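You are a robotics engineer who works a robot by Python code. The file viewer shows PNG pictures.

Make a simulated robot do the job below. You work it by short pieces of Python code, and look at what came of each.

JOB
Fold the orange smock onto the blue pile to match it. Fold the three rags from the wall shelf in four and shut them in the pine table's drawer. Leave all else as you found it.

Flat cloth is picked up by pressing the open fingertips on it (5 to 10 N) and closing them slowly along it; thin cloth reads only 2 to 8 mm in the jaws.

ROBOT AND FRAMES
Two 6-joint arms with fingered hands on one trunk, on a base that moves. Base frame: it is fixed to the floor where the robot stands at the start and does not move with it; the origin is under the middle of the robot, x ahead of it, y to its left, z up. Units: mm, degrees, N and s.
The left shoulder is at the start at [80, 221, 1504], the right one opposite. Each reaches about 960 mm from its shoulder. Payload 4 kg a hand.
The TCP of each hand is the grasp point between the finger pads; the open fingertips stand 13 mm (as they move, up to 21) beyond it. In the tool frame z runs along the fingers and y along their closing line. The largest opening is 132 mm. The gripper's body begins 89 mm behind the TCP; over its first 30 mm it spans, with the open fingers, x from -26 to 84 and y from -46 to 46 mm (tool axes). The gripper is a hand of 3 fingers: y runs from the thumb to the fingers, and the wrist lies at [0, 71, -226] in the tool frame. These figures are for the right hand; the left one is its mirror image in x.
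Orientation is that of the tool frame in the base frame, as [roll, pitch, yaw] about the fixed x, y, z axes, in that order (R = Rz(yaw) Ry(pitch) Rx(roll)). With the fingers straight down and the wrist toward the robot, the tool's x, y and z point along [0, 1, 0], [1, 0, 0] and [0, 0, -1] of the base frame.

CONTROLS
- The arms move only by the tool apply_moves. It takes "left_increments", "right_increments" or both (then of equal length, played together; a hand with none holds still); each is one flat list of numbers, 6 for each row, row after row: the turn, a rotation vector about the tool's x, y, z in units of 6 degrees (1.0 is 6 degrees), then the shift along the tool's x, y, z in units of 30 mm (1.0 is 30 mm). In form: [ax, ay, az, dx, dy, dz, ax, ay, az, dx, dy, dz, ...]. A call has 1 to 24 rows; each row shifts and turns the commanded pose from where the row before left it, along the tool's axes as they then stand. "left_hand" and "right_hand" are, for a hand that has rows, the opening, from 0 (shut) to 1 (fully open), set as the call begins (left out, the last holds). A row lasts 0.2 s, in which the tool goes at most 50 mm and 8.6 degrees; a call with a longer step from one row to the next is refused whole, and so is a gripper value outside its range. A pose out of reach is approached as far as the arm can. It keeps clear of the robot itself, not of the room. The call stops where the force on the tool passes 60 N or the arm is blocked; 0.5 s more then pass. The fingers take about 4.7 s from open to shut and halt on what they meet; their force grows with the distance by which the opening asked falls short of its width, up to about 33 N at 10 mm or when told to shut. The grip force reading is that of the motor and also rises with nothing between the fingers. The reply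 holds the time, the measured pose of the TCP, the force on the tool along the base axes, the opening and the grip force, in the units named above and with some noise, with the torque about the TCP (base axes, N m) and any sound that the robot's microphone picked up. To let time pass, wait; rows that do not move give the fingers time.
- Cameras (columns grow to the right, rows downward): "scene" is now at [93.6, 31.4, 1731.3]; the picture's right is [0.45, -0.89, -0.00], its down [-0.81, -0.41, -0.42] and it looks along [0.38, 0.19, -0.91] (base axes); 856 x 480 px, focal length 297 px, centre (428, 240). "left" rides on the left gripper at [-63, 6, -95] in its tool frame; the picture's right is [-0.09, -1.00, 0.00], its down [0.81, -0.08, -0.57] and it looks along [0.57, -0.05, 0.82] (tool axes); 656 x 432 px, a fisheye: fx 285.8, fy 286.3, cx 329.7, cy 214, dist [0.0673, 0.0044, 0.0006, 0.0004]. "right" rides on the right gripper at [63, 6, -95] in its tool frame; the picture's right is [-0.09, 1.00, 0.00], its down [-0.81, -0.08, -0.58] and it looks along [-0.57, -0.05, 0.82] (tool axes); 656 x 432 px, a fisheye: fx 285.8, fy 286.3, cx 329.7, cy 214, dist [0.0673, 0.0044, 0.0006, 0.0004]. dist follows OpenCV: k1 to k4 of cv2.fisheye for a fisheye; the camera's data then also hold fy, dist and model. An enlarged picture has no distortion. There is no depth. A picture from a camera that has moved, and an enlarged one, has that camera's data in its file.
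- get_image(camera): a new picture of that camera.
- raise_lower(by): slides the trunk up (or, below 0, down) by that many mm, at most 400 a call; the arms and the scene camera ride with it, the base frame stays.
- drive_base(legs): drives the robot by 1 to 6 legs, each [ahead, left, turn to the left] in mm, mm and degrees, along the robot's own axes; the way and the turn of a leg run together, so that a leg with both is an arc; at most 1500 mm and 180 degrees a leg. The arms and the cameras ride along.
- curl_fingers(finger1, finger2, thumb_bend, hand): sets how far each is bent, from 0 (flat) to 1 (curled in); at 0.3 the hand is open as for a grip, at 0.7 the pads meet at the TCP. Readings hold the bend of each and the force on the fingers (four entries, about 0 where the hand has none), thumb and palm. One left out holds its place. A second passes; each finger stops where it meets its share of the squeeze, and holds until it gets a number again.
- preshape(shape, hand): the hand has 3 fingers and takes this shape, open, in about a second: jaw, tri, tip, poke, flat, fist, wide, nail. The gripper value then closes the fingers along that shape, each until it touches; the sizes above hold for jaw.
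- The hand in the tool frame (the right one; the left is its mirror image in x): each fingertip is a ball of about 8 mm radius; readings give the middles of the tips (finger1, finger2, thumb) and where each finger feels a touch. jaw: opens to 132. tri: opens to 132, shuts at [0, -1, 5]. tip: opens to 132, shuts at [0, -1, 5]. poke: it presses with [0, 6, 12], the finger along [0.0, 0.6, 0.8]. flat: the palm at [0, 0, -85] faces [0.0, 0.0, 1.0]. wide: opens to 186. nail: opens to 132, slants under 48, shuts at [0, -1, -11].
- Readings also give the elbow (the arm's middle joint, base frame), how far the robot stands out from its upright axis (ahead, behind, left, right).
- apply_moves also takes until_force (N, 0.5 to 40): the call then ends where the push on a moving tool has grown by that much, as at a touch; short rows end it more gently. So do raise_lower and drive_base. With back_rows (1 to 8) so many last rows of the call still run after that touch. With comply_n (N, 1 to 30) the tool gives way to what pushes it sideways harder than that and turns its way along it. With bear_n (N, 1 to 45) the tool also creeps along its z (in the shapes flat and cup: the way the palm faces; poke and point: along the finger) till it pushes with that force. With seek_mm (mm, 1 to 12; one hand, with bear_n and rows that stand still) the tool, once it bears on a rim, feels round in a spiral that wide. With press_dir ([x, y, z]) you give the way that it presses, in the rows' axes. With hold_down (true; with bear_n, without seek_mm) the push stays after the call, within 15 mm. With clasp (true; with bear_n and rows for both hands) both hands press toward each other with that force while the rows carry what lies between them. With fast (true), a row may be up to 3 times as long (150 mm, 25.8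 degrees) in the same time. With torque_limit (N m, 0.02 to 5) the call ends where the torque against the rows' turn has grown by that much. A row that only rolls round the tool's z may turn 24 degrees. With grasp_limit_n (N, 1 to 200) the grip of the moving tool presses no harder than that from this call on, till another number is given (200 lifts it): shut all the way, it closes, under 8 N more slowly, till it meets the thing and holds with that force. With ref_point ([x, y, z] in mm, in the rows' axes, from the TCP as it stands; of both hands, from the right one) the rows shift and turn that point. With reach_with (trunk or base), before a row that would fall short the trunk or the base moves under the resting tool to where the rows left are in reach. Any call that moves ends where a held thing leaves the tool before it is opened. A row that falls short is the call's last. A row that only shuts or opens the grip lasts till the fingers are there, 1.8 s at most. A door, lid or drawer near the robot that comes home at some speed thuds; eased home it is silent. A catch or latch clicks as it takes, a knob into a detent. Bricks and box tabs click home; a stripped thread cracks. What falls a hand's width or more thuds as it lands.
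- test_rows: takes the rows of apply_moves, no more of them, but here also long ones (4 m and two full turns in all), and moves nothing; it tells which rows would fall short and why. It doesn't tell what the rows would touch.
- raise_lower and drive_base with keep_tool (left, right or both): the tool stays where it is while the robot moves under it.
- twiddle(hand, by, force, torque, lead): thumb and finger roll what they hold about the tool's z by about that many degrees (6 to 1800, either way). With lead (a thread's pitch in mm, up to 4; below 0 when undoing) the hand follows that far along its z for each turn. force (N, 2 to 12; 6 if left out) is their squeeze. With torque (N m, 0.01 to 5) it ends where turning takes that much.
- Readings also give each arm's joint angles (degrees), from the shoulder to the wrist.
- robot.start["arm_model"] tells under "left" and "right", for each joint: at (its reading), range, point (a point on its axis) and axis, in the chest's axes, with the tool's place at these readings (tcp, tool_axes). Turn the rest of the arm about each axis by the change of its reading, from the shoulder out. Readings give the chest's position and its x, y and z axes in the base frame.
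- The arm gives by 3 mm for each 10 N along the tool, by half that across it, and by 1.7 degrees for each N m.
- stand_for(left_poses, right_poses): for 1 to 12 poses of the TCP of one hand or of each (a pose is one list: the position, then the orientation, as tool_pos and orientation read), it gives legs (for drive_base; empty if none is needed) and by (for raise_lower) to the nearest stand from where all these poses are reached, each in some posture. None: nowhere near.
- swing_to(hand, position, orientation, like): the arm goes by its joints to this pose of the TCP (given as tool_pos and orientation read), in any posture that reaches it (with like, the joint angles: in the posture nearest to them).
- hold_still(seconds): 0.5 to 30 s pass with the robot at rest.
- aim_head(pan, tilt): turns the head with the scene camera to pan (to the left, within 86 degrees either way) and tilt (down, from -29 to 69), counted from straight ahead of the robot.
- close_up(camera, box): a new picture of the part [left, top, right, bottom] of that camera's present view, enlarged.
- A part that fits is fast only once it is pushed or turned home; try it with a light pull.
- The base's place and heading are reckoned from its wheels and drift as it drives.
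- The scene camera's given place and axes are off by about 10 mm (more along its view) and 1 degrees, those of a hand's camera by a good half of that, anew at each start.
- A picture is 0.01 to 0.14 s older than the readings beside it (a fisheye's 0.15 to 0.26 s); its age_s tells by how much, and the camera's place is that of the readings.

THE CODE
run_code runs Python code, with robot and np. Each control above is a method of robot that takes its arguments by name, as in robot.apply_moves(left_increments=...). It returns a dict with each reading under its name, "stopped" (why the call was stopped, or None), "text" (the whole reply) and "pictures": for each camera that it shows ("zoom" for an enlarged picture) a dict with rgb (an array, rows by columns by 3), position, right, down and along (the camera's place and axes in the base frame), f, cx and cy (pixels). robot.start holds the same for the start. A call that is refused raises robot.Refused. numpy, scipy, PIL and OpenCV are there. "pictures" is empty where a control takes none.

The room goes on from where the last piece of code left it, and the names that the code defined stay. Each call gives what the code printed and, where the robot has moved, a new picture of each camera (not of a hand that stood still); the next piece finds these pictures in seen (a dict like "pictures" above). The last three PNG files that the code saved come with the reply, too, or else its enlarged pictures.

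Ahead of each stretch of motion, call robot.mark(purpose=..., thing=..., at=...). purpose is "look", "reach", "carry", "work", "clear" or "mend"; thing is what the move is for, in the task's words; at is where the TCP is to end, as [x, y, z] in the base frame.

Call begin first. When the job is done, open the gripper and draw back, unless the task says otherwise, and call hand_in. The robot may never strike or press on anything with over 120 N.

Request:
begin()

```text
The code runs in /workdir/runs/start0.
time: 0.0
left_tool_pos: [366.5, 327.5, 760.3]
left_orientation: [-180.0, 0.0, 90.0]
left_force: [0.0, 0.0, 0.0]
left_moment: [0.0, 0.0, 0.0]
left_gripper_width: 131.9
left_grip_force: 0.0
left_shape: jaw
left_bend: [0.3, 0.3, 0.3]
left_finger forces: [0.1, 0.1, 0.0, 0.0, 0.0, 0.1]
left_fingertips: [[-12.2, 74.2, 5.7], [11.3, 74.0, 4.8], [-0.3, -75.7, 4.9]]
left_joint angles: [16.6, 3.2, 0.0, 68.3, -11.2, -109.9, -16.8]
left_elbow: [136.0, 238.0, 1132.0]
right_tool_pos: [414.2, -18.9, 810.5]
right_orientation: [-179.8, -0.1, 90.2]
right_force: [0.0, 0.0, 0.0]
right_moment: [0.0, 0.0, 0.0]
right_gripper_width: 131.9
right_grip_force: 0.1
right_shape: jaw
right_bend: [0.3, 0.3, 0.3]
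right_finger forces: [0.1, 0.1, 0.0, 0.0, 0.0, 0.0]
right_fingertips: [[12.6, 74.1, 5.0], [-12.1, 74.5, 5.3], [0.4, -74.2, 4.4]]
right_joint angles: [-26.5, 13.6, 0.0, 63.8, 18.2, -113.3, 28.1]
right_elbow: [192.0, -165.0, 1148.0]
trunk travel left (down, up): [-756.0, 84.0]
robot x, y, heading: [0.5, 3.2, -0.1]
stands out: [550.0, 290.0, 380.0, 320.0]
chest position: [3.0, 1.1, 1503.8]
chest axes: [[1.0, 0.0, -0.002], [0.0, 1.0, -0.0007], [0.002, 0.0007, 1.0]]
head pan, tilt: [26.6, 64.8]
at 0 s; pictures: scene, right, left
```

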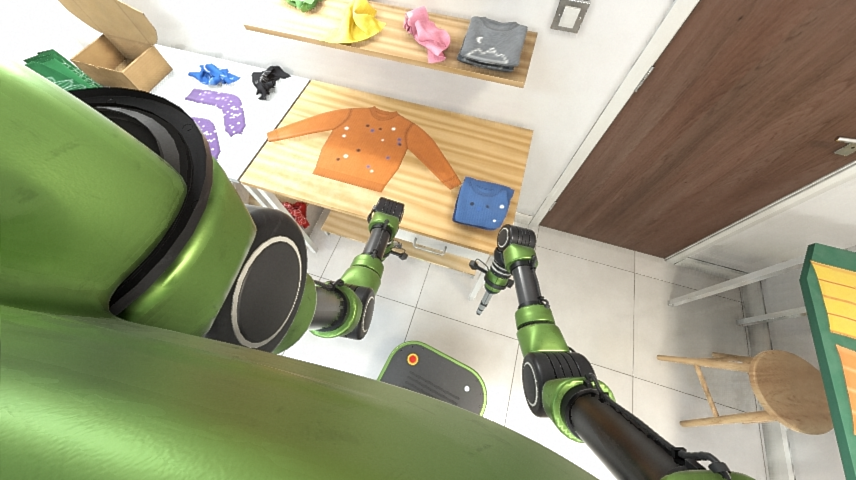

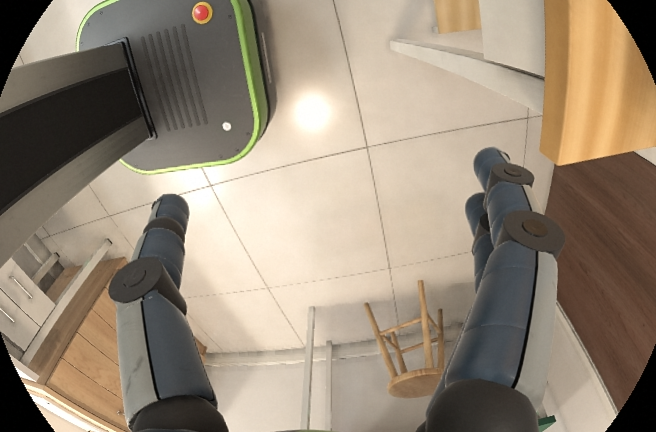

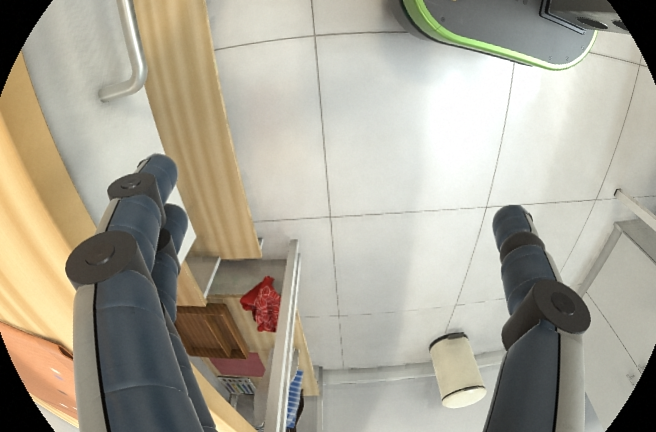

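```python
import numpy as np, cv2, json
from PIL import Image
print({k:(v if k not in('pictures','text') else '...') for k,v in robot.start.items()})
s=robot.start['pictures']['scene']
print({k:v for k,v in s.items() if k!='rgb'})
r=robot.close_up(camera='scene',box=[240,60,540,240])
print(r['text'])
r=robot.close_up(camera='scene',box=[230,0,550,110])
r=robot.close_up(camera='scene',box=[430,160,540,240])
```

```text
{'stopped': None, 'text': '...', 'time': 0.0, 'left_tool_pos': [366.5, 327.5, 760.3], 'left_orientation': [-180.0, 0.0, 90.0], 'left_force': [0.0, 0.0, 0.0], 'left_moment': [0.0, 0.0, 0.0], 'left_gripper_width': 131.9, 'left_grip_force': 0.0, 'left_shape': 'jaw', 'left_bend': [0.3, 0.3, 0.3], 'left_finger forces': [0.1, 0.1, 0.0, 0.0, 0.0, 0.1], 'left_fingertips': [[-12.2, 74.2, 5.7], [11.3, 74.0, 4.8], [-0.3, -75.7, 4.9]], 'left_joint angles': [16.6, 3.2, 0.0, 68.3, -11.2, -109.9, -16.8], 'left_elbow': [136.0, 238.0, 1132.0], 'right_tool_pos': [414.2, -18.9, 810.5], 'right_orientation': [-179.8, -0.1, 90.2], 'right_force': [0.0, 0.0, 0.0], 'right_moment': [0.0, 0.0, 0.0], 'right_gripper_width': 131.9, 'right_grip_force': 0.1, 'right_shape': 'jaw', 'right_bend': [0.3, 0.3, 0.3], 'right_finger forces': [0.1, 0.1, 0.0, 0.0, 0.0, 0.0], 'right_fingertips': [[12.6, 74.1, 5.0], [-12.1, 74.5, 5.3], [0.4, -74.2, 4.4]], 'right_joint angles': [-26.5, 13.6, 0.0, 63.8, 18.2, -113.3, 28.1], 'right_elbow': [192.0, -165.0, 1148.0], 'trunk travel left (down, up)': [-756.0, 84.0], 'robot x, y, heading': [0.5, 3.2, -0.1], 'stands out': [550.0, 290.0, 380.0, 320.0], 'chest position': [3.0, 1.1, 1503.8], 'chest axes': [[1.0, 0.0, -0.002], [0.0, 1.0, -0.0007], [0.002, 0.0007, 1.0]], 'head pan, tilt': [26.6, 64.8], 'pictures': '...', 'arm_model': {'left': {'at': [16.64, 3.17, 0.0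, 68.32, -11.24, -109.87, -16.76], 'range': [[-107.0, 107.0], [-66.0, 124.0], [0.0, 0.0], [2.0, 147.0], [-164.0, 164.0], [-115.0, 115.0], [-172.0, 172.0]], 'point': [[76.8, 219.7, 104.1], [77.0, 219.8, 0.4], [83.2, 221.6, -111.9], [134.0, 236.8, -371.7], [222.0, 263.1, -442.3], [433.4, 326.3, -515.7], [388.6, 326.4, -569.4]], 'axis': [[-0.002, -0.0007, 1.0], [0.2863, -0.9581, -0.0001], [0.0, 0.0, 0.0], [0.2863, -0.9581, -0.0001], [-0.9092, -0.2717, 0.3155], [0.2219, -0.9573, -0.1851], [0.6403, -0.0001, 0.7681]], 'slides': [False, False, False, False, False, False, False], 'tcp': [363.5, 326.4, -741.5], 'tool_axes': [[-0.0005, 1.0, 0.0005], [1.0, 0.0005, 0.0032], [0.0032, 0.0005, -1.0]]}, 'right': {'at': [-26.48, 13.63, 0.0, 63.78, 18.2, -113.29, 28.08], 'range': [[-107.0, 107.0], [-66.0, 124.0], [0.0, 0.0], [2.0, 147.0], [-164.0, 164.0], [-115.0, 115.0], [-172.0, 172.0]], 'point': [[76.8, -222.0, 103.7], [77.0, -221.9, 0.1], [101.0, -210.0, -109.1], [189.9, -165.8, -355.1], [278.2, -121.8, -415.8], [481.5, -20.5, -466.0], [436.5, -20.5, -519.6]], 'axis': [[0.002, 0.0007, -1.0], [0.4459, -0.8951, 0.0003], [0.0, 0.0, 0.0], [0.4459, -0.8951, 0.0003], [0.874, 0.4354, -0.2158], [0.3633, -0.8804, -0.3048], [-0.642, 0.0005, -0.7667]], 'slides': [False, False, False, False, False, False, False], 'tcp': [411.0, -20.0, -691.6], 'tool_axes': [[-0.0028, 1.0, 0.003], [1.0, 0.0028, 0.0011], [0.001, 0.003, -1.0]]}}}
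{'position': array([  93.6,   31.4, 1731.3]), 'right': array([ 4.472e-01, -8.944e-01, -3.000e-04]), 'down': array([-0.8102, -0.405 , -0.4237]), 'along': array([ 0.3789,  0.1897, -0.9058]), 'f': 297.1, 'cx': 428.0, 'cy': 240.0, 'age_s': 0.016}
2.67 times; it has an f, cx and cy of its own
at 0 s; pictures: 002_zoom.png, 003_zoom.png, 004_zoom.png
```

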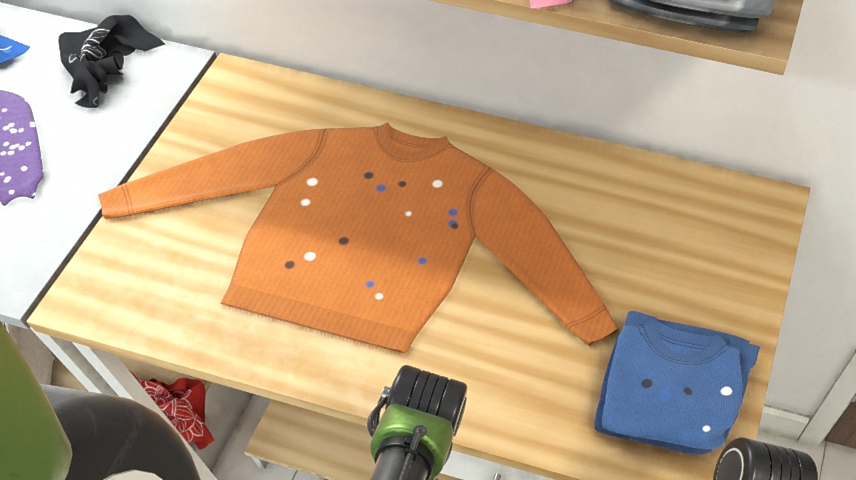

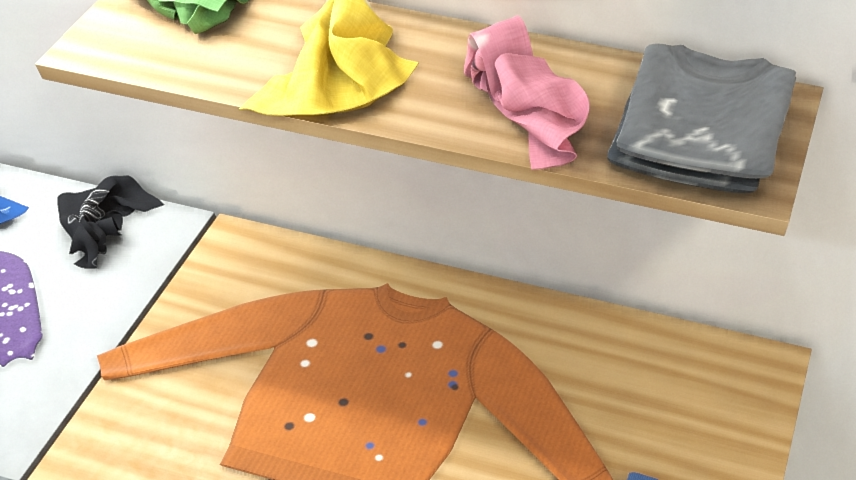

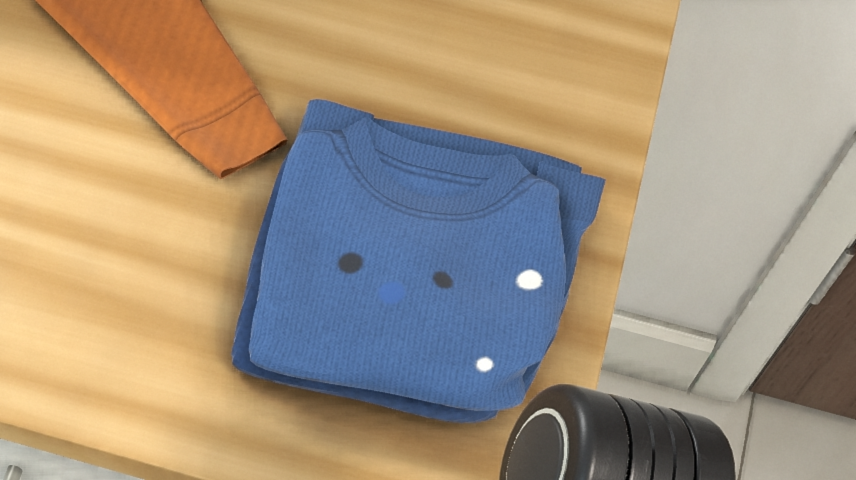

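```python
from scipy.spatial.transform import Rotation as Rot
def ray(p,u,v):
    if 'dist' in p and p.get('dist') is not None and np.any(p['dist']):
        K=np.array([[p['f'],0,p['cx']],[0,p.get('fy',p['f']),p['cy']],[0,0,1.]])
        x,y=cv2.fisheye.undistortPoints(np.array([[[u,v]]],float),K,np.array(p['dist'],float).reshape(4,1))[0,0]
    else:
        x=(u-p['cx'])/p['f'];y=(v-p['cy'])/p.get('fy',p['f'])
    d=np.array(p['right'])*x+np.array(p['down'])*y+np.array(p['along'])
    return d/np.linalg.norm(d)
def hit(p,u,v,z):
    d=ray(p,u,v);o=np.array(p['position'],float);return o+d*(z-o[2])/d[2]
def proj(p,P):
    P=np.atleast_2d(np.array(P,float))-np.array(p['position'],float)
    c=np.stack([P@np.array(p['right']),P@np.array(p['down']),P@np.array(p['along'])],-1)
    if 'dist' in p and p.get('dist') is not None and np.any(p['dist']):
        r=np.hypot(c[:,0],c[:,1])+1e-9;th=np.arctan2(r,c[:,2]);k=p['dist']
        td=th*(1+k[0]*th**2+k[1]*th**4+k[2]*th**6+k[3]*th**8)
        return np.stack([p['cx']+p['f']*td*c[:,0]/r,p['cy']+p.get('fy',p['f'])*td*c[:,1]/r],-1)
    z=np.where(c[:,2]>1,c[:,2],1e-6)
    return np.stack([p['cx']+p['f']*c[:,0]/z,p['cy']+p.get('fy',p['f'])*c[:,1]/z],-1)
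def tri(obs):
    A=np.zeros((3,3));b=np.zeros(3)
    for p,u,v in obs:
        d=ray(p,u,v);M=np.eye(3)-np.outer(d,d);A+=M;b+=M@np.array(p['position'],float)
    X=np.linalg.solve(A,b)
    return X,[float(np.linalg.norm(np.cross(X-np.array(p['position']),ray(p,u,v)))) for p,u,v in obs]
def ortho(p,z,x0,x1,y0,y1,s=1.0,name=None,grid=50):
    xs=np.arange(x1,x0,-1/s);ys=np.arange(y1,y0,-1/s)
    Y,X=np.meshgrid(ys,xs)
    uv=proj(p,np.stack([X.ravel(),Y.ravel(),np.full(X.size,z)],-1)).reshape(X.shape+(2,)).astype(np.float32)
    im=cv2.remap(np.ascontiguousarray(p['rgb']),uv[...,0],uv[...,1],cv2.INTER_CUBIC)
    if name:
        g=im.copy()
        if grid:
            ov=g.copy()
            for x in range(int(np.ceil(x0/grid))*grid,int(x1)+1,grid):
                r=int(round((x1-x)*s));cv2.line(ov,(0,r),(g.shape[1],r),(0,0,0),1)
            for y in range(int(np.ceil(y0/grid))*grid,int(y1)+1,grid):
                c=int(round((y1-y)*s));cv2.line(ov,(c,0),(c,g.shape[0]),(0,0,0),1)
            g=cv2.addWeighted(ov,0.25,g,0.75,0)
            for x in range(int(np.ceil(x0/grid))*grid,int(x1)+1,grid):
                r=int(round((x1-x)*s));cv2.putText(g,str(x),(1,r-2),0,0.38,(255,0,0),1,cv2.LINE_AA)
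            for y in range(int(np.ceil(y0/grid))*grid,int(y1)+1,grid):
                c=int(round((y1-y)*s));cv2.putText(g,str(y),(c+1,11),0,0.38,(255,0,0),1,cv2.LINE_AA)
        Image.fromarray(g).save(name)
    return im
S0=robot.start['pictures']
print({k:v for k,v in S0['left'].items() if k!='rgb'})
robot.mark(purpose='look',thing='the table and the wall shelf',at=[414,-19,810])
r=robot.aim_head(pan=22,tilt=40)
print(r['text'])
S1=r['pictures']
```

```text
{'position': array([372.7, 263.3, 855.6]), 'right': array([-0.9956, -0.0929,  0.0015]), 'down': array([-0.0751,  0.8143,  0.5756]), 'along': array([-0.0547,  0.573 , -0.8177]), 'f': 285.8, 'cx': 329.7, 'cy': 214.0, 'fy': 286.3, 'dist': array([0.0673, 0.0044, 0.0006, 0.0004]), 'model': 'fisheye', 'age_s': 0.233}
time: 1.3
left_tool_pos: [366.4, 327.6, 760.5]
left_orientation: [-179.9, 0.1, 90.0]
left_force: [0.3, 0.0, 0.2]
left_moment: [0.01, 0.04, 0.0]
left_gripper_width: 131.9
left_grip_force: 0.0
left_shape: jaw
left_bend: [0.3, 0.3, 0.3]
left_finger forces: [0.1, 0.1, 0.1, 0.0, 0.0, 0.1]
left_fingertips: [[-12.2, 74.2, 5.7], [11.3, 74.0, 4.8], [-0.3, -75.7, 4.9]]
left_joint angles: [16.7, 3.2, 0.0, 68.3, -11.2, -109.9, -16.8]
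left_elbow: [136.0, 238.0, 1132.0]
right_tool_pos: [414.2, -18.8, 810.9]
right_orientation: [-179.8, 0.0, 90.2]
right_force: [0.1, 0.1, -0.3]
right_moment: [-0.02, 0.03, 0.0]
right_gripper_width: 131.9
right_grip_force: 0.0
right_shape: jaw
right_bend: [0.3, 0.3, 0.3]
right_finger forces: [0.1, 0.0, 0.0, 0.0, 0.0, 0.0]
right_fingertips: [[12.6, 74.1, 5.0], [-12.1, 74.5, 5.3], [0.4, -74.2, 4.4]]
right_joint angles: [-26.5, 13.7, 0.0, 63.8, 18.2, -113.4, 28.1]
right_elbow: [192.0, -165.0, 1149.0]
trunk travel left (down, up): [-756.0, 84.0]
robot x, y, heading: [0.5, 3.2, -0.1]
stands out: [550.0, 290.0, 380.0, 320.0]
chest position: [3.0, 1.1, 1503.8]
chest axes: [[1.0, 0.0, -0.002], [0.0, 1.0, -0.0007], [0.002, 0.0007, 1.0]]
head pan, tilt: [22.0, 40.0]
at 1 s; pictures: scene
```

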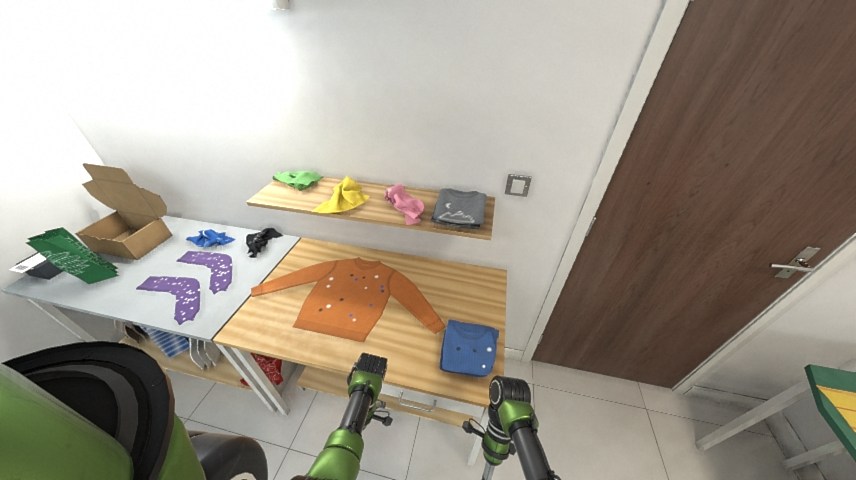

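```python
print({k:v for k,v in S1['scene'].items() if k!='rgb'})
Z1=robot.close_up(camera='scene',box=[210,220,530,430])['pictures']['zoom']
Z2=robot.close_up(camera='scene',box=[240,150,500,250])['pictures']['zoom']
Z3=robot.close_up(camera='scene',box=[290,340,500,470])['pictures']['zoom']
```

```text
Traceback (most recent call last):
  File "code3", line 2, in <module>
    print({k:v for k,v in S1['scene'].items() if k!='rgb'})
                          ~~^^^^^^^^^
KeyError: 'scene'
at 1 s; pictures: none, as the robot has not moved
```

```python
S1=dict(seen)
print(S1.keys())
S1['scene']=robot.get_image(camera='scene')['pictures']['scene']
print({k:v for k,v in S1['scene'].items() if k!='rgb'})
Z1=robot.close_up(camera='scene',box=[210,220,530,430])['pictures']['zoom']
Z2=robot.close_up(camera='scene',box=[240,150,500,250])['pictures']['zoom']
Z3=robot.close_up(camera='scene',box=[290,340,500,470])['pictures']['zoom']
```

```text
dict_keys(['scene', 'right', 'left'])
{'position': array([ 123. ,   37.5, 1767.4]), 'right': array([ 3.751e-01, -9.270e-01, -1.000e-04]), 'down': array([-0.5969, -0.2415, -0.7651]), 'along': array([ 0.7092,  0.2871, -0.6439]), 'f': 297.1, 'cx': 428.0, 'cy': 240.0, 'age_s': 0.033}
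at 1 s; pictures: 008_zoom.png, 009_zoom.png, 010_zoom.png
```

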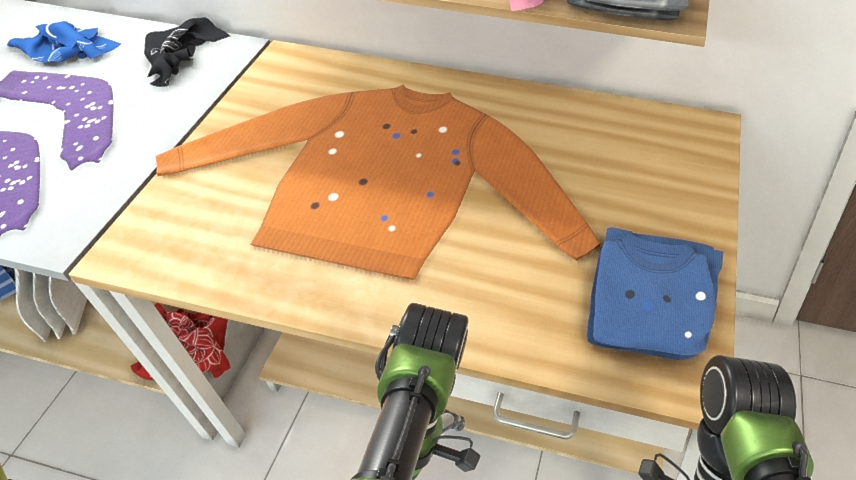

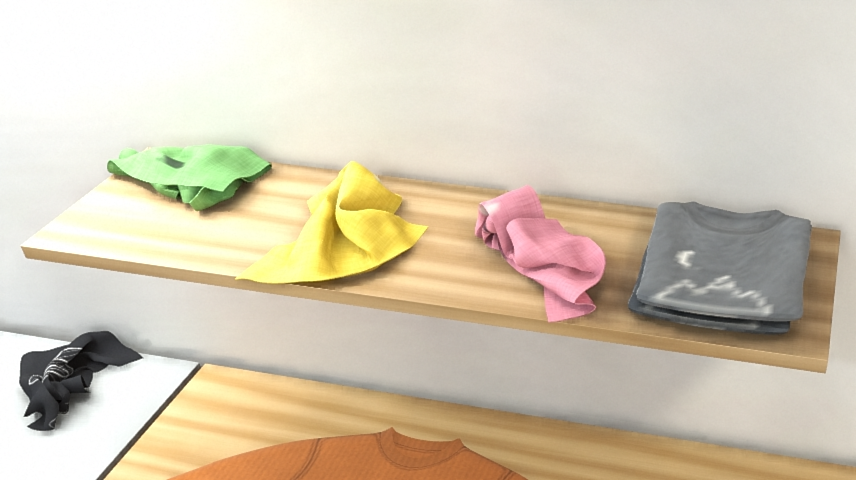

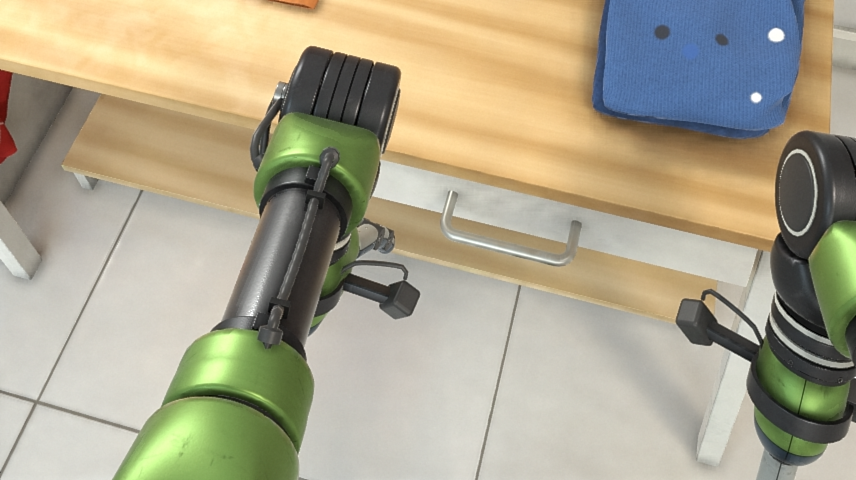

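```python
R1=robot.get_image(camera='right')['pictures']['right'];L1=robot.get_image(camera='left')['pictures']['left']
Image.fromarray(R1['rgb']).resize((1312,864),Image.LANCZOS).save('r.png')
Image.fromarray(L1['rgb']).resize((1312,864),Image.LANCZOS).save('l.png')
Image.fromarray(S1['scene']['rgb'][200:480,200:600]).resize((1600,1120),Image.LANCZOS).save('s.png')
print({k:v for k,v in R1.items() if k!='rgb'})
```

```text
{'position': array([419.8,  44.5, 906.1]), 'right': array([ 0.9959, -0.0902, -0.005 ]), 'down': array([-0.071 , -0.8159,  0.5737]), 'along': array([-0.0558, -0.571 , -0.8191]), 'f': 285.8, 'cx': 329.7, 'cy': 214.0, 'fy': 286.3, 'dist': array([0.0673, 0.0044, 0.0006, 0.0004]), 'model': 'fisheye', 'age_s': 0.227}
at 1 s; pictures: r.png, l.png, s.png
```

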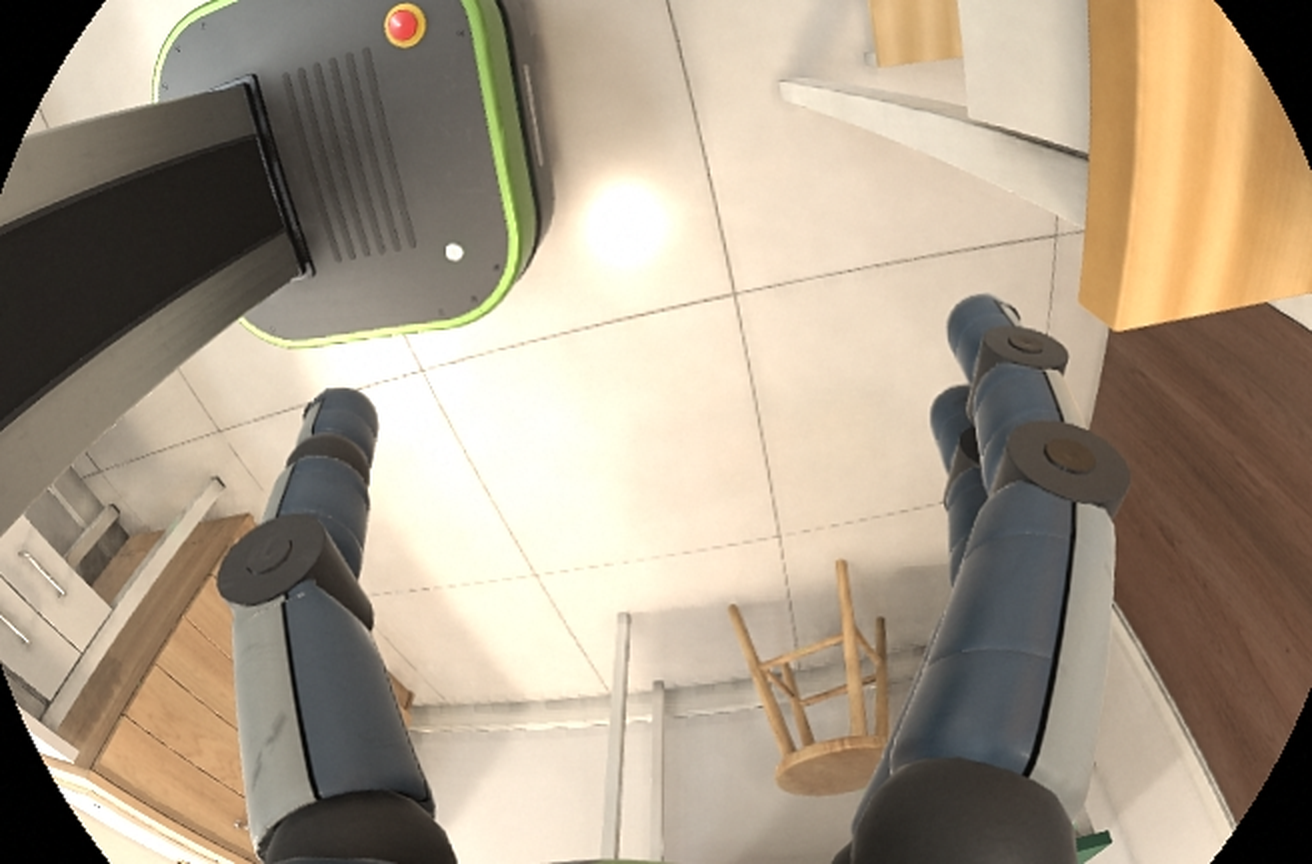

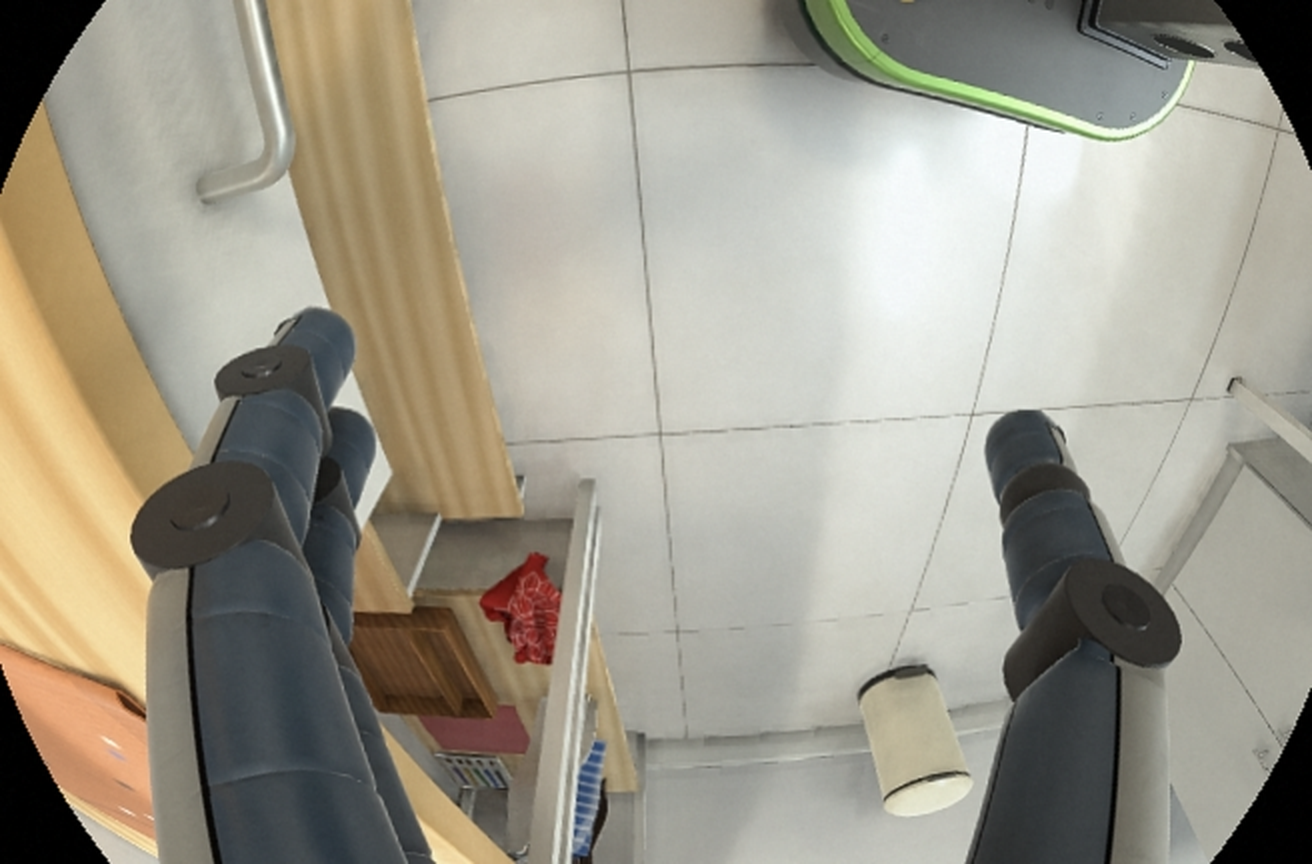

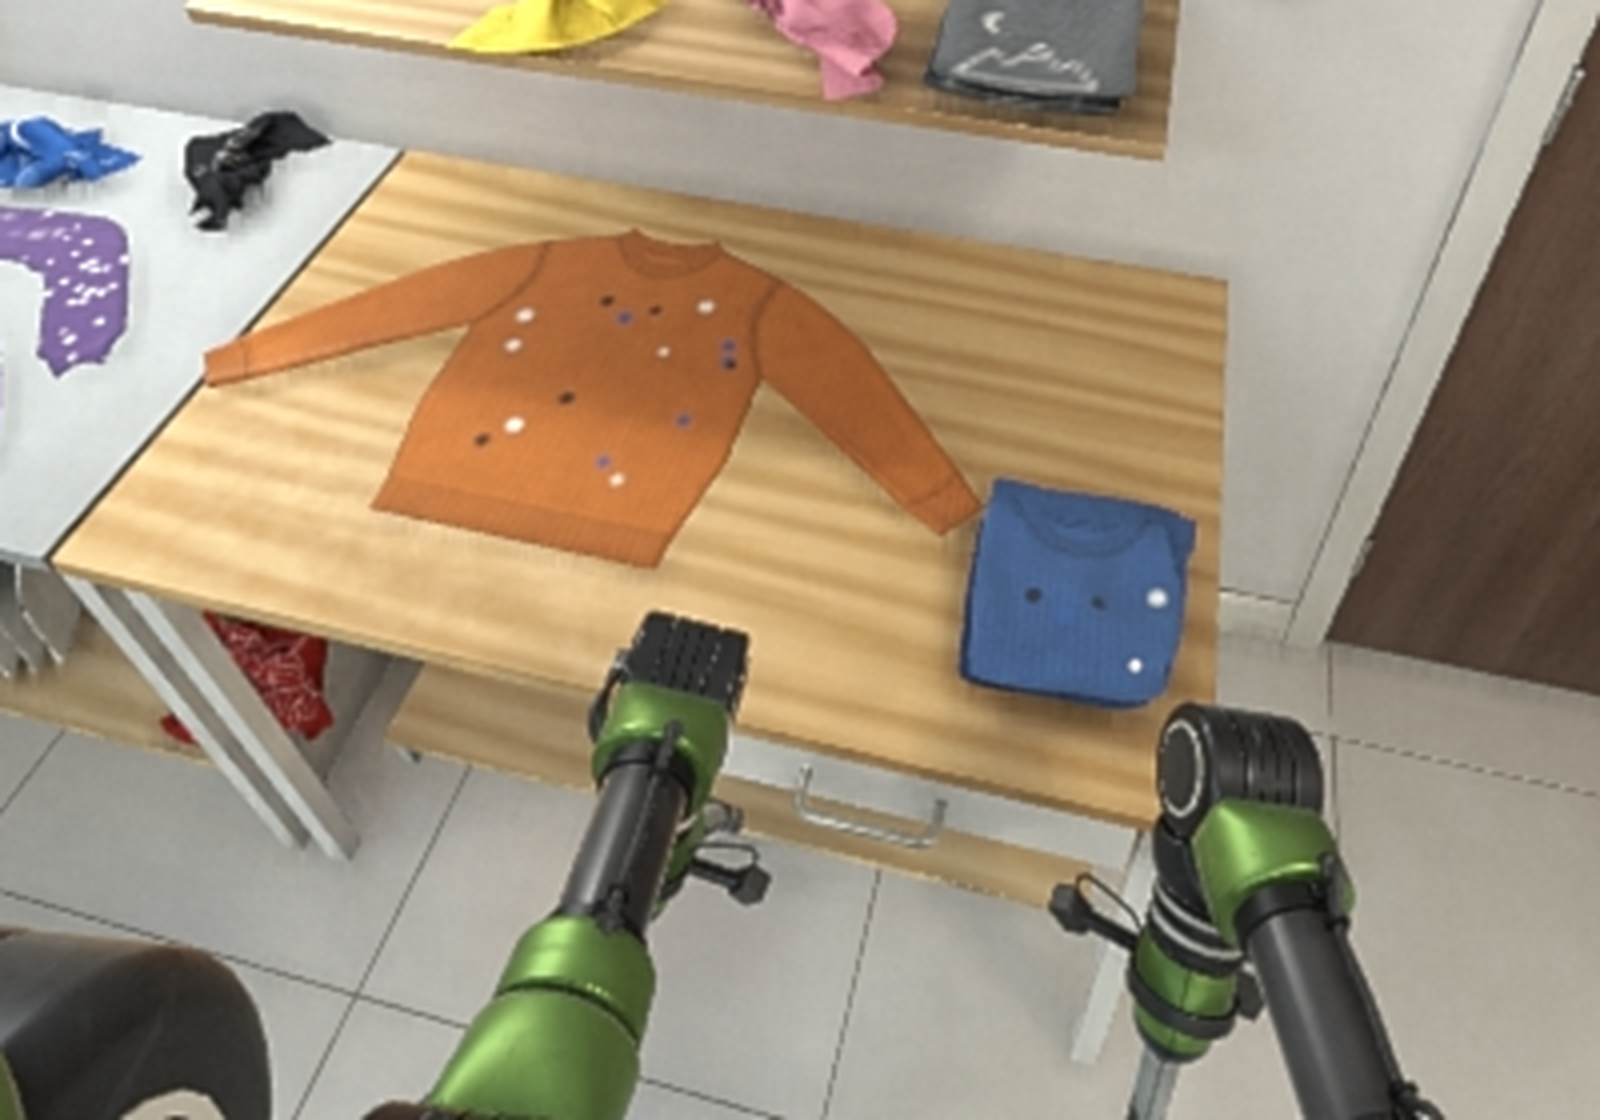

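```python
sc=S1['scene']
print('handle L foot',tri([(L1,205/2,190/2),(Z3,452,193)]))
print('handle L bend',tri([(L1,275/2,165/2),(Z3,446,232)]))
print('leg foot',tri([(R1,783/2,92/2),(Z3,708,462)]), hit(R1,783/2,92/2,0),hit(Z3,708,462,0))
for z in (740,760,780,800,820):
    print(z,'corner R cam',hit(R1,1113/2,331/2,z).round(),'edge',hit(R1,1137/2,10/2,z).round(),'| scene FL',hit(Z1,72,275,z).round(),'FRish',hit(Z1,695,420,z).round(),'BR',hit(Z1,741,114,z).round(),'Rmid',hit(Z1,735,350,z).round(),'BL',hit(Z1,271,41,z).round())
```

```text
handle L foot (array([500.78700821, 291.1971642 , 710.09954042]), [2.605125250972181, 2.6051252509722853])
handle L bend (array([464.94323251, 281.05936123, 721.99001995]), [5.09918113075061, 5.099181130750582])
leg foot (array([ 662.99298771,  -15.25131959, -355.00807246]), [1.5297618041460583, 1.5297618041460264]) [5.94962916e+02 5.49097255e-01 0.00000000e+00] [572.1628851   -5.24935051   0.        ]
740 corner R cam [582. -42. 740.] edge [565.  68. 740.] | scene FL [ 394. 1031.  740.] FRish [561.   9. 740.] BR [1190.   61.  740.] Rmid [683. -24. 740.] BL [1013. 1138.  740.]
760 corner R cam [562. -32. 760.] edge [547.  66. 760.] | scene FL [ 388. 1012.  760.] FRish [553.  10. 760.] BR [1169.   61.  760.] Rmid [672. -23. 760.] BL [ 996. 1117.  760.]
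780 corner R cam [543. -21. 780.] edge [530.  63. 780.] | scene FL [383. 993. 780.] FRish [544.  10. 780.] BR [1149.   60.  780.] Rmid [661. -22. 780.] BL [ 979. 1095.  780.]
800 corner R cam [523. -11. 800.] edge [513.  60. 800.] | scene FL [378. 973. 800.] FRish [535.  11. 800.] BR [1128.   60.  800.] Rmid [650. -21. 800.] BL [ 961. 1074.  800.]
820 corner R cam [504.  -0. 820.] edge [495.  57. 820.] | scene FL [373. 954. 820.] FRish [527.  11. 820.] BR [1107.   59.  820.] Rmid [640. -19. 820.] BL [ 944. 1053.  820.]
at 1 s; pictures: none, as the robot has not moved
```

```python
import time
ZT=760
FL=hit(Z1,72,275,ZT);BR=hit(Z1,741,114,ZT);BL=hit(Z1,271,41,ZT);FRi=hit(Z1,695,420,ZT);Rm=hit(Z1,735,350,ZT)
ev=(FL-FRi);ev/=np.linalg.norm(ev);eu=np.array([ev[1],-ev[0],0]);print(eu,np.degrees(np.arctan2(eu[1],eu[0])))
O=FRi+ev*((Rm-FRi)@ev);print('O',O)
def T(P): 
    P=np.array(P)-O;return np.array([P@eu,P@ev,P[2]+ZT]).round()
for n,P in dict(FL=FL,BR=BR,BL=BL,Rm=Rm).items():print(n,T(P))
for z in (1050,1080,1100,1120,1150,1180):
    print(z,[T(hit(Z2,u,v,z)) for u,v in [(21,247),(828,358),(840,230),(110,176)]])
def camT(p):
    q=dict(p);M=np.array([eu,ev,[0,0,1]]);q['position']=M@(np.array(p['position'])-np.array([O[0],O[1],0]))
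    for k in('right','down','along'):q[k]=M@np.array(p[k])
    return q
ortho(camT(Z1),ZT,-50,680,-60,1140,1.2,'o.png');
print('wall floor',T(hit(sc,520,361,0)),T(hit(sc,672,388,0)))
```

```text
[0.98685511 0.16160751 0.        ] 9.300213896244166
O [560.87250073 -41.20575422 760.        ]
FL [  -0. 1067.  760.]
BR [617.   2. 760.]
BL [ 617. 1072.  760.]
Rm [113.  -0. 760.]
1050 [array([ 489., 1177., 1050.]), array([ 489.,  106., 1050.]), array([ 774.,  107., 1050.]), array([ 688., 1179., 1050.])]
1080 [array([ 451., 1134., 1080.]), array([ 451.,  107., 1080.]), array([ 724.,  108., 1080.]), array([ 641., 1136., 1080.])]
1100 [array([ 426., 1105., 1100.]), array([ 426.,  109., 1100.]), array([ 691.,  109., 1100.]), array([ 610., 1107., 1100.])]
1120 [array([ 400., 1077., 1120.]), array([ 401.,  110., 1120.]), array([ 658.,  111., 1120.]), array([ 580., 1078., 1120.])]
1150 [array([ 362., 1034., 1150.]), array([ 363.,  112., 1150.]), array([ 608.,  112., 1150.]), array([ 533., 1035., 1150.])]
1180 [array([ 324.,  991., 1180.]), array([ 325.,  113., 1180.]), array([ 558.,  114., 1180.]), array([ 487.,  992., 1180.])]
wall floor [ 614. -205.    0.] [  640. -1064.     0.]
at 1 s; pictures: o.png
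```

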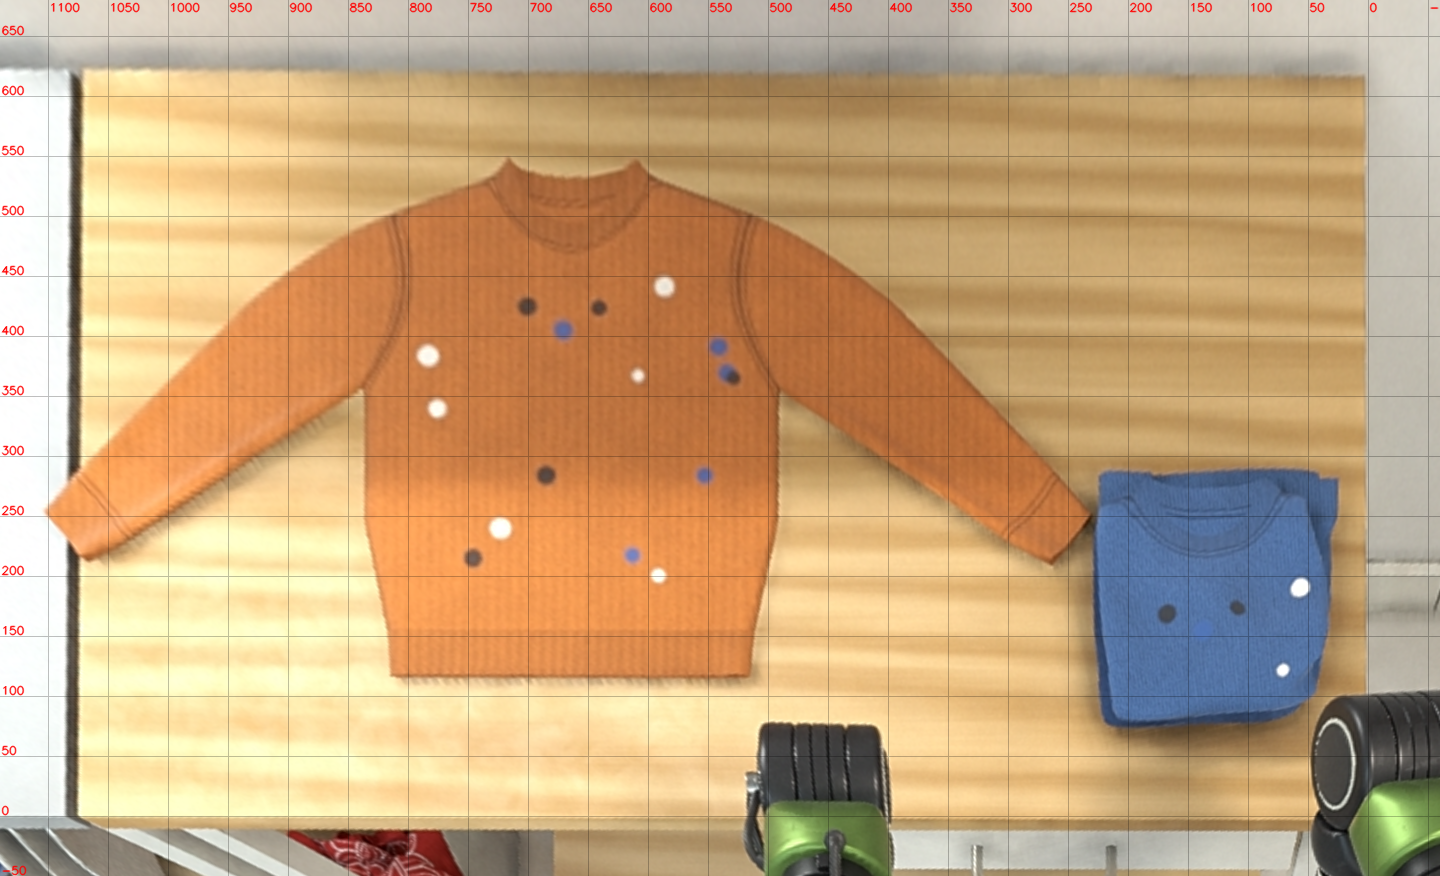

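```python
robot.close_up(camera='scene',box=[325,245,405,290]);
robot.close_up(camera='scene',box=[420,305,510,385]);
robot.close_up(camera='scene',box=[285,310,385,355]);
```

```text
at 1 s; pictures: 013_zoom.png, 014_zoom.png, 015_zoom.png
```

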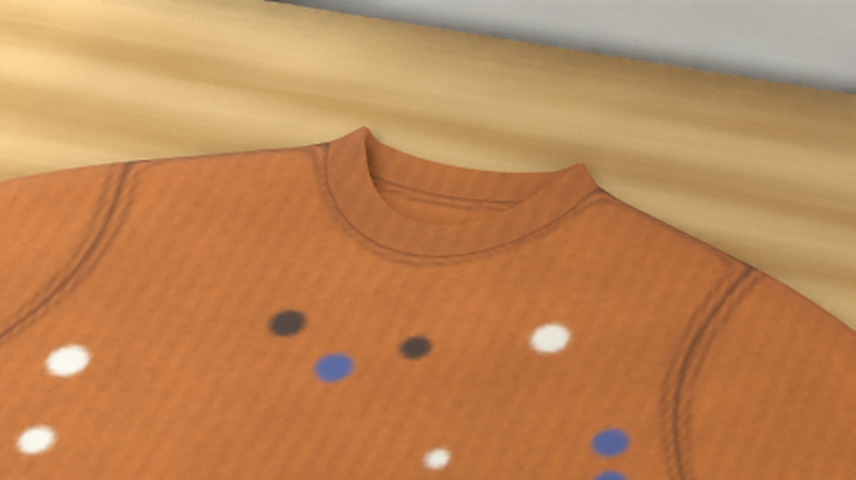

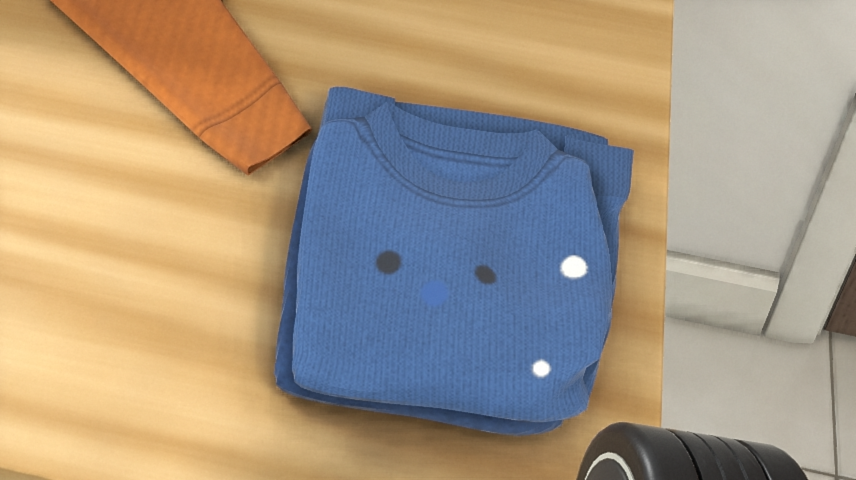

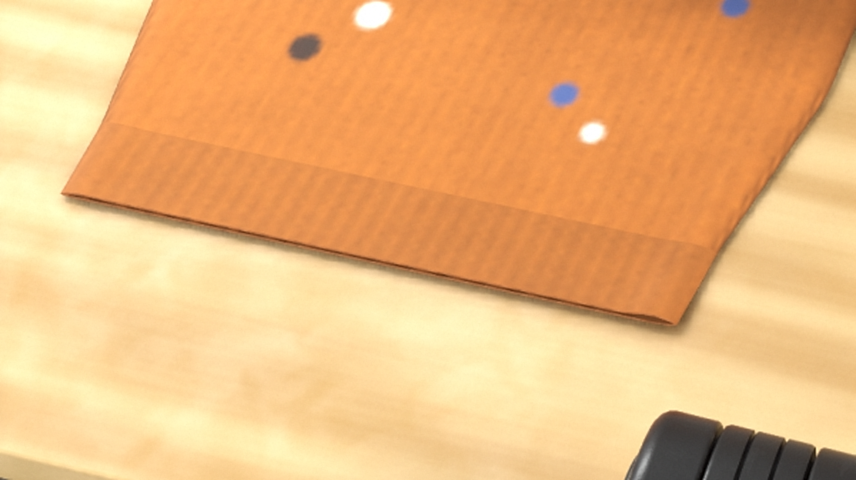

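```python
AM=robot.start['arm_model']
IDX=[0,1,3,4,5,6]
def rotm(a,t):
    a=np.asarray(a,float);a=a/np.linalg.norm(a);K=np.array([[0,-a[2],a[1]],[a[2],0,-a[0]],[-a[1],a[0],0]])
    return np.eye(3)+np.sin(t)*K+(1-np.cos(t))*K@K
def fk(h,q,full=False):
    m=AM[h];R=np.eye(3);t=np.zeros(3);ax=[];pt=[]
    for j,i in enumerate(IDX):
        a=np.array(m['axis'][i]);p=np.array(m['point'][i]);ax.append(R@a);pt.append(R@p+t)
        Rj=rotm(a,np.radians(q[j]-m['at'][i]));t=t+R@(p-Rj@p);R=R@Rj
    P=R@np.array(m['tcp'])+t;Rt=R@np.array(m['tool_axes']).T
    return (P,Rt,np.array(ax),np.array(pt)) if full else (P,Rt)
def ik(h,P,R,q0):
    q=np.array(q0,float)
    for it in range(60):
        p,r,ax,pt=fk(h,q,True)
        e=np.r_[(P-p)/300,Rot.from_matrix(R@r.T).as_rotvec()]
        if np.linalg.norm(e)<1e-3:break
        J=np.vstack([np.cross(ax,p-pt).T/300,ax.T])
        dq=np.linalg.solve(J.T@J+1e-3*np.eye(6),J.T@e);n=np.abs(dq).max()
        if n>0.4:dq*=0.4/n
        q+=np.degrees(dq);q[2]=max(q[2],1)
    rg=np.array([AM[h]['range'][i] for i in IDX])
    marg=np.minimum(q-rg[:,0],rg[:,1]-q).min()
    return q,np.linalg.norm(e)*300,marg
Q0={h:np.array([AM[h]['at'][i] for i in IDX]) for h in('left','right')}
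for h in Q0:
    P,R,ax,pt=fk(h,Q0[h],True);print(h,np.linalg.norm(pt[2]-pt[1]),np.linalg.norm(pt[4]-pt[2]),R.T@(pt[4]-P),R.T@ax[5])
R0=np.array([[0,1,0],[1,0,0],[0,0,-1.]]).T
def ori(yaw=0,fwd=0,side=0):
    # yaw about vertical (0: fingers far, thumb near), then fingers tilted forward (+u) by fwd and to the left (+v) by side
    return rotm([1,0,0],np.radians(side))@rotm([0,1,0],-np.radians(fwd))@rotm([0,0,1],np.radians(yaw))@R0
def chk(h,P,R,stand,q0=None):
    # stand=(u,v,chest z) in table frame, facing table
    q,e,m=ik(h,np.array(P,float)-np.array(stand,float),R,Q0[h] if q0 is None else q0)
    return q.round(),round(e),round(m)
for st in [(-370,664,1350),(-370,664,1280),(-400,664,1350)]:
    print(st)
    for P,o in [((130,790,765),(0,0)),((130,790,765),(0,15)),((130,790,765),(-90,0)),((130,790,765),(-45,0)),((30,790,1190),(0,45)),((30,790,1190),(0,70)),((450,790,775),(0,45)),((450,790,775),(0,30)),((440,810,765),(-90,25)),((440,810,765),(90,25)),((60,810,765),(-90,0)),((60,810,765),(90,0))]:
        print('  ',P,o,chk('left',P,ori(*o),st))
```

```text
left 376.8241101628185 344.0735531830367 [-2.2050000e-02  7.0622510e+01 -2.2557637e+02] [-3.6100000e-05  6.4275787e-01 -7.6605109e-01]
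right 376.90935249738766 344.153250747396 [-2.060000e-02  7.074676e+01 -2.255310e+02] [-2.5000000e-06 -6.4284197e-01  7.6605950e-01]
(-370, 664, 1350)
   (130, 790, 765) (0, 0) (array([ -11.,   19.,   74.,    9., -132.,   15.]), 0, -17)
   (130, 790, 765) (0, 15) (array([ -12.,    9.,   89.,    6., -123.,   15.]), 0, -8)
   (130, 790, 765) (-90, 0) (array([ -21.,   11.,   85.,  -39., -109.,  -78.]), 0, 6)
   (130, 790, 765) (-45, 0) (array([ -17.,   18.,   76.,  -23., -128.,  -37.]), 0, -13)
   (30, 790, 1190) (0, 45) (array([ -24.,   33.,  154.,   43., -183.,   66.]), 0, -68)
   (30, 790, 1190) (0, 70) (array([ -35.,   12.,  166.,  -33., -149.,    2.]), 0, -34)
   (450, 790, 775) (0, 45) (array([ -8.,  55.,  10.,  -1., -60.,   9.]), 27, 8)
   (450, 790, 775) (0, 30) (array([ -8.,  63.,   1.,   1., -73.,   7.]), 59, -1)
   (440, 810, 765) (-90, 25) (array([-13.,  59.,   2., -51., -59., -42.]), 41, 0)
   (440, 810, 765) (90, 25) (array([ -0.,  46.,  28.,  46., -58.,  62.]), 25, 26)
   (60, 810, 765) (-90, 0) (array([ -22.,   -0.,   99.,  -39., -111.,  -78.]), 0, 4)
   (60, 810, 765) (90, 0) (array([ -1.,  -4., 104.,  40., -97.,  96.]), 0, 18)
(-370, 664, 1280)
   (130, 790, 765) (0, 0) (array([ -11.,   20.,   85.,   12., -144.,   18.]), 0, -29)
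   (130, 790, 765) (0, 15) (array([ -12.,   11.,   99.,    7., -134.,   16.]), 0, -19)
   (130, 790, 765) (-90, 0) (array([ -21.,   12.,   96.,  -42., -117.,  -86.]), 0, -2)
   (130, 790, 765) (-45, 0) (array([ -17.,   18.,   87.,  -27., -139.,  -43.]), 0, -24)
   (30, 790, 1190) (0, 45) (array([ -24.,   49.,  150.,    8., -195.,   31.]), 0, -80)
   (30, 790, 1190) (0, 70) (array([ -35.,   36.,  165.,  -76., -163.,  -45.]), 0, -48)
   (450, 790, 775) (0, 45) (array([ -8.,  48.,  36.,  -1., -79.,   9.]), 0, 34)
   (450, 790, 775) (0, 30) (array([ -8.,  54.,  30.,   1., -93.,   8.]), 28, 22)
   (440, 810, 765) (-90, 25) (array([-13.,  60.,   9., -50., -66., -48.]), 3, 7)
   (440, 810, 765) (90, 25) (array([ -0.,  48.,  33.,  45., -65.,  67.]), 0, 31)
   (60, 810, 765) (-90, 0) (array([ -22.,    1.,  109.,  -43., -120.,  -87.]), 0, -5)
   (60, 810, 765) (90, 0) (array([  -1.,   -3.,  114.,   42., -106.,  104.]), 0, 9)
(-400, 664, 1350)
   (130, 790, 765) (0, 0) (array([ -10.,   24.,   66.,    9., -130.,   13.]), 0, -15)
   (130, 790, 765) (0, 15) (array([ -11.,   14.,   83.,    6., -122.,   13.]), 0, -7)
   (130, 790, 765) (-90, 0) (array([ -20.,   16.,   79.,  -39., -106.,  -78.]), 0, 9)
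   (130, 790, 765) (-45, 0) (array([ -16.,   23.,   69.,  -22., -126.,  -37.]), 0, -11)
   (30, 790, 1190) (0, 45) (array([ -21.,   33.,  149.,  -34., -177.,  -13.]), 0, -62)
   (30, 790, 1190) (0, 70) (array([ -30.,   14.,  162.,  -26., -146.,    4.]), 0, -31)
   (450, 790, 775) (0, 45) (array([ -8.,  58.,   7.,  -1., -59.,   8.]), 50, 5)
   (450, 790, 775) (0, 30) (array([ -7.,  64.,   1.,   1., -74.,   7.]), 85, -1)
   (440, 810, 765) (-90, 25) (array([-12.,  60.,   1., -50., -58., -44.]), 67, -1)
   (440, 810, 765) (90, 25) (array([ -0.,  54.,  11.,  51., -52.,  55.]), 57, 9)
   (60, 810, 765) (-90, 0) (array([ -21.,    4.,   94.,  -40., -110.,  -79.]), 0, 5)
   (60, 810, 765) (90, 0) (array([ -1.,   0.,  99.,  40., -96.,  96.]), 0, 19)
at 1 s; pictures: none, as the robot has not moved
```

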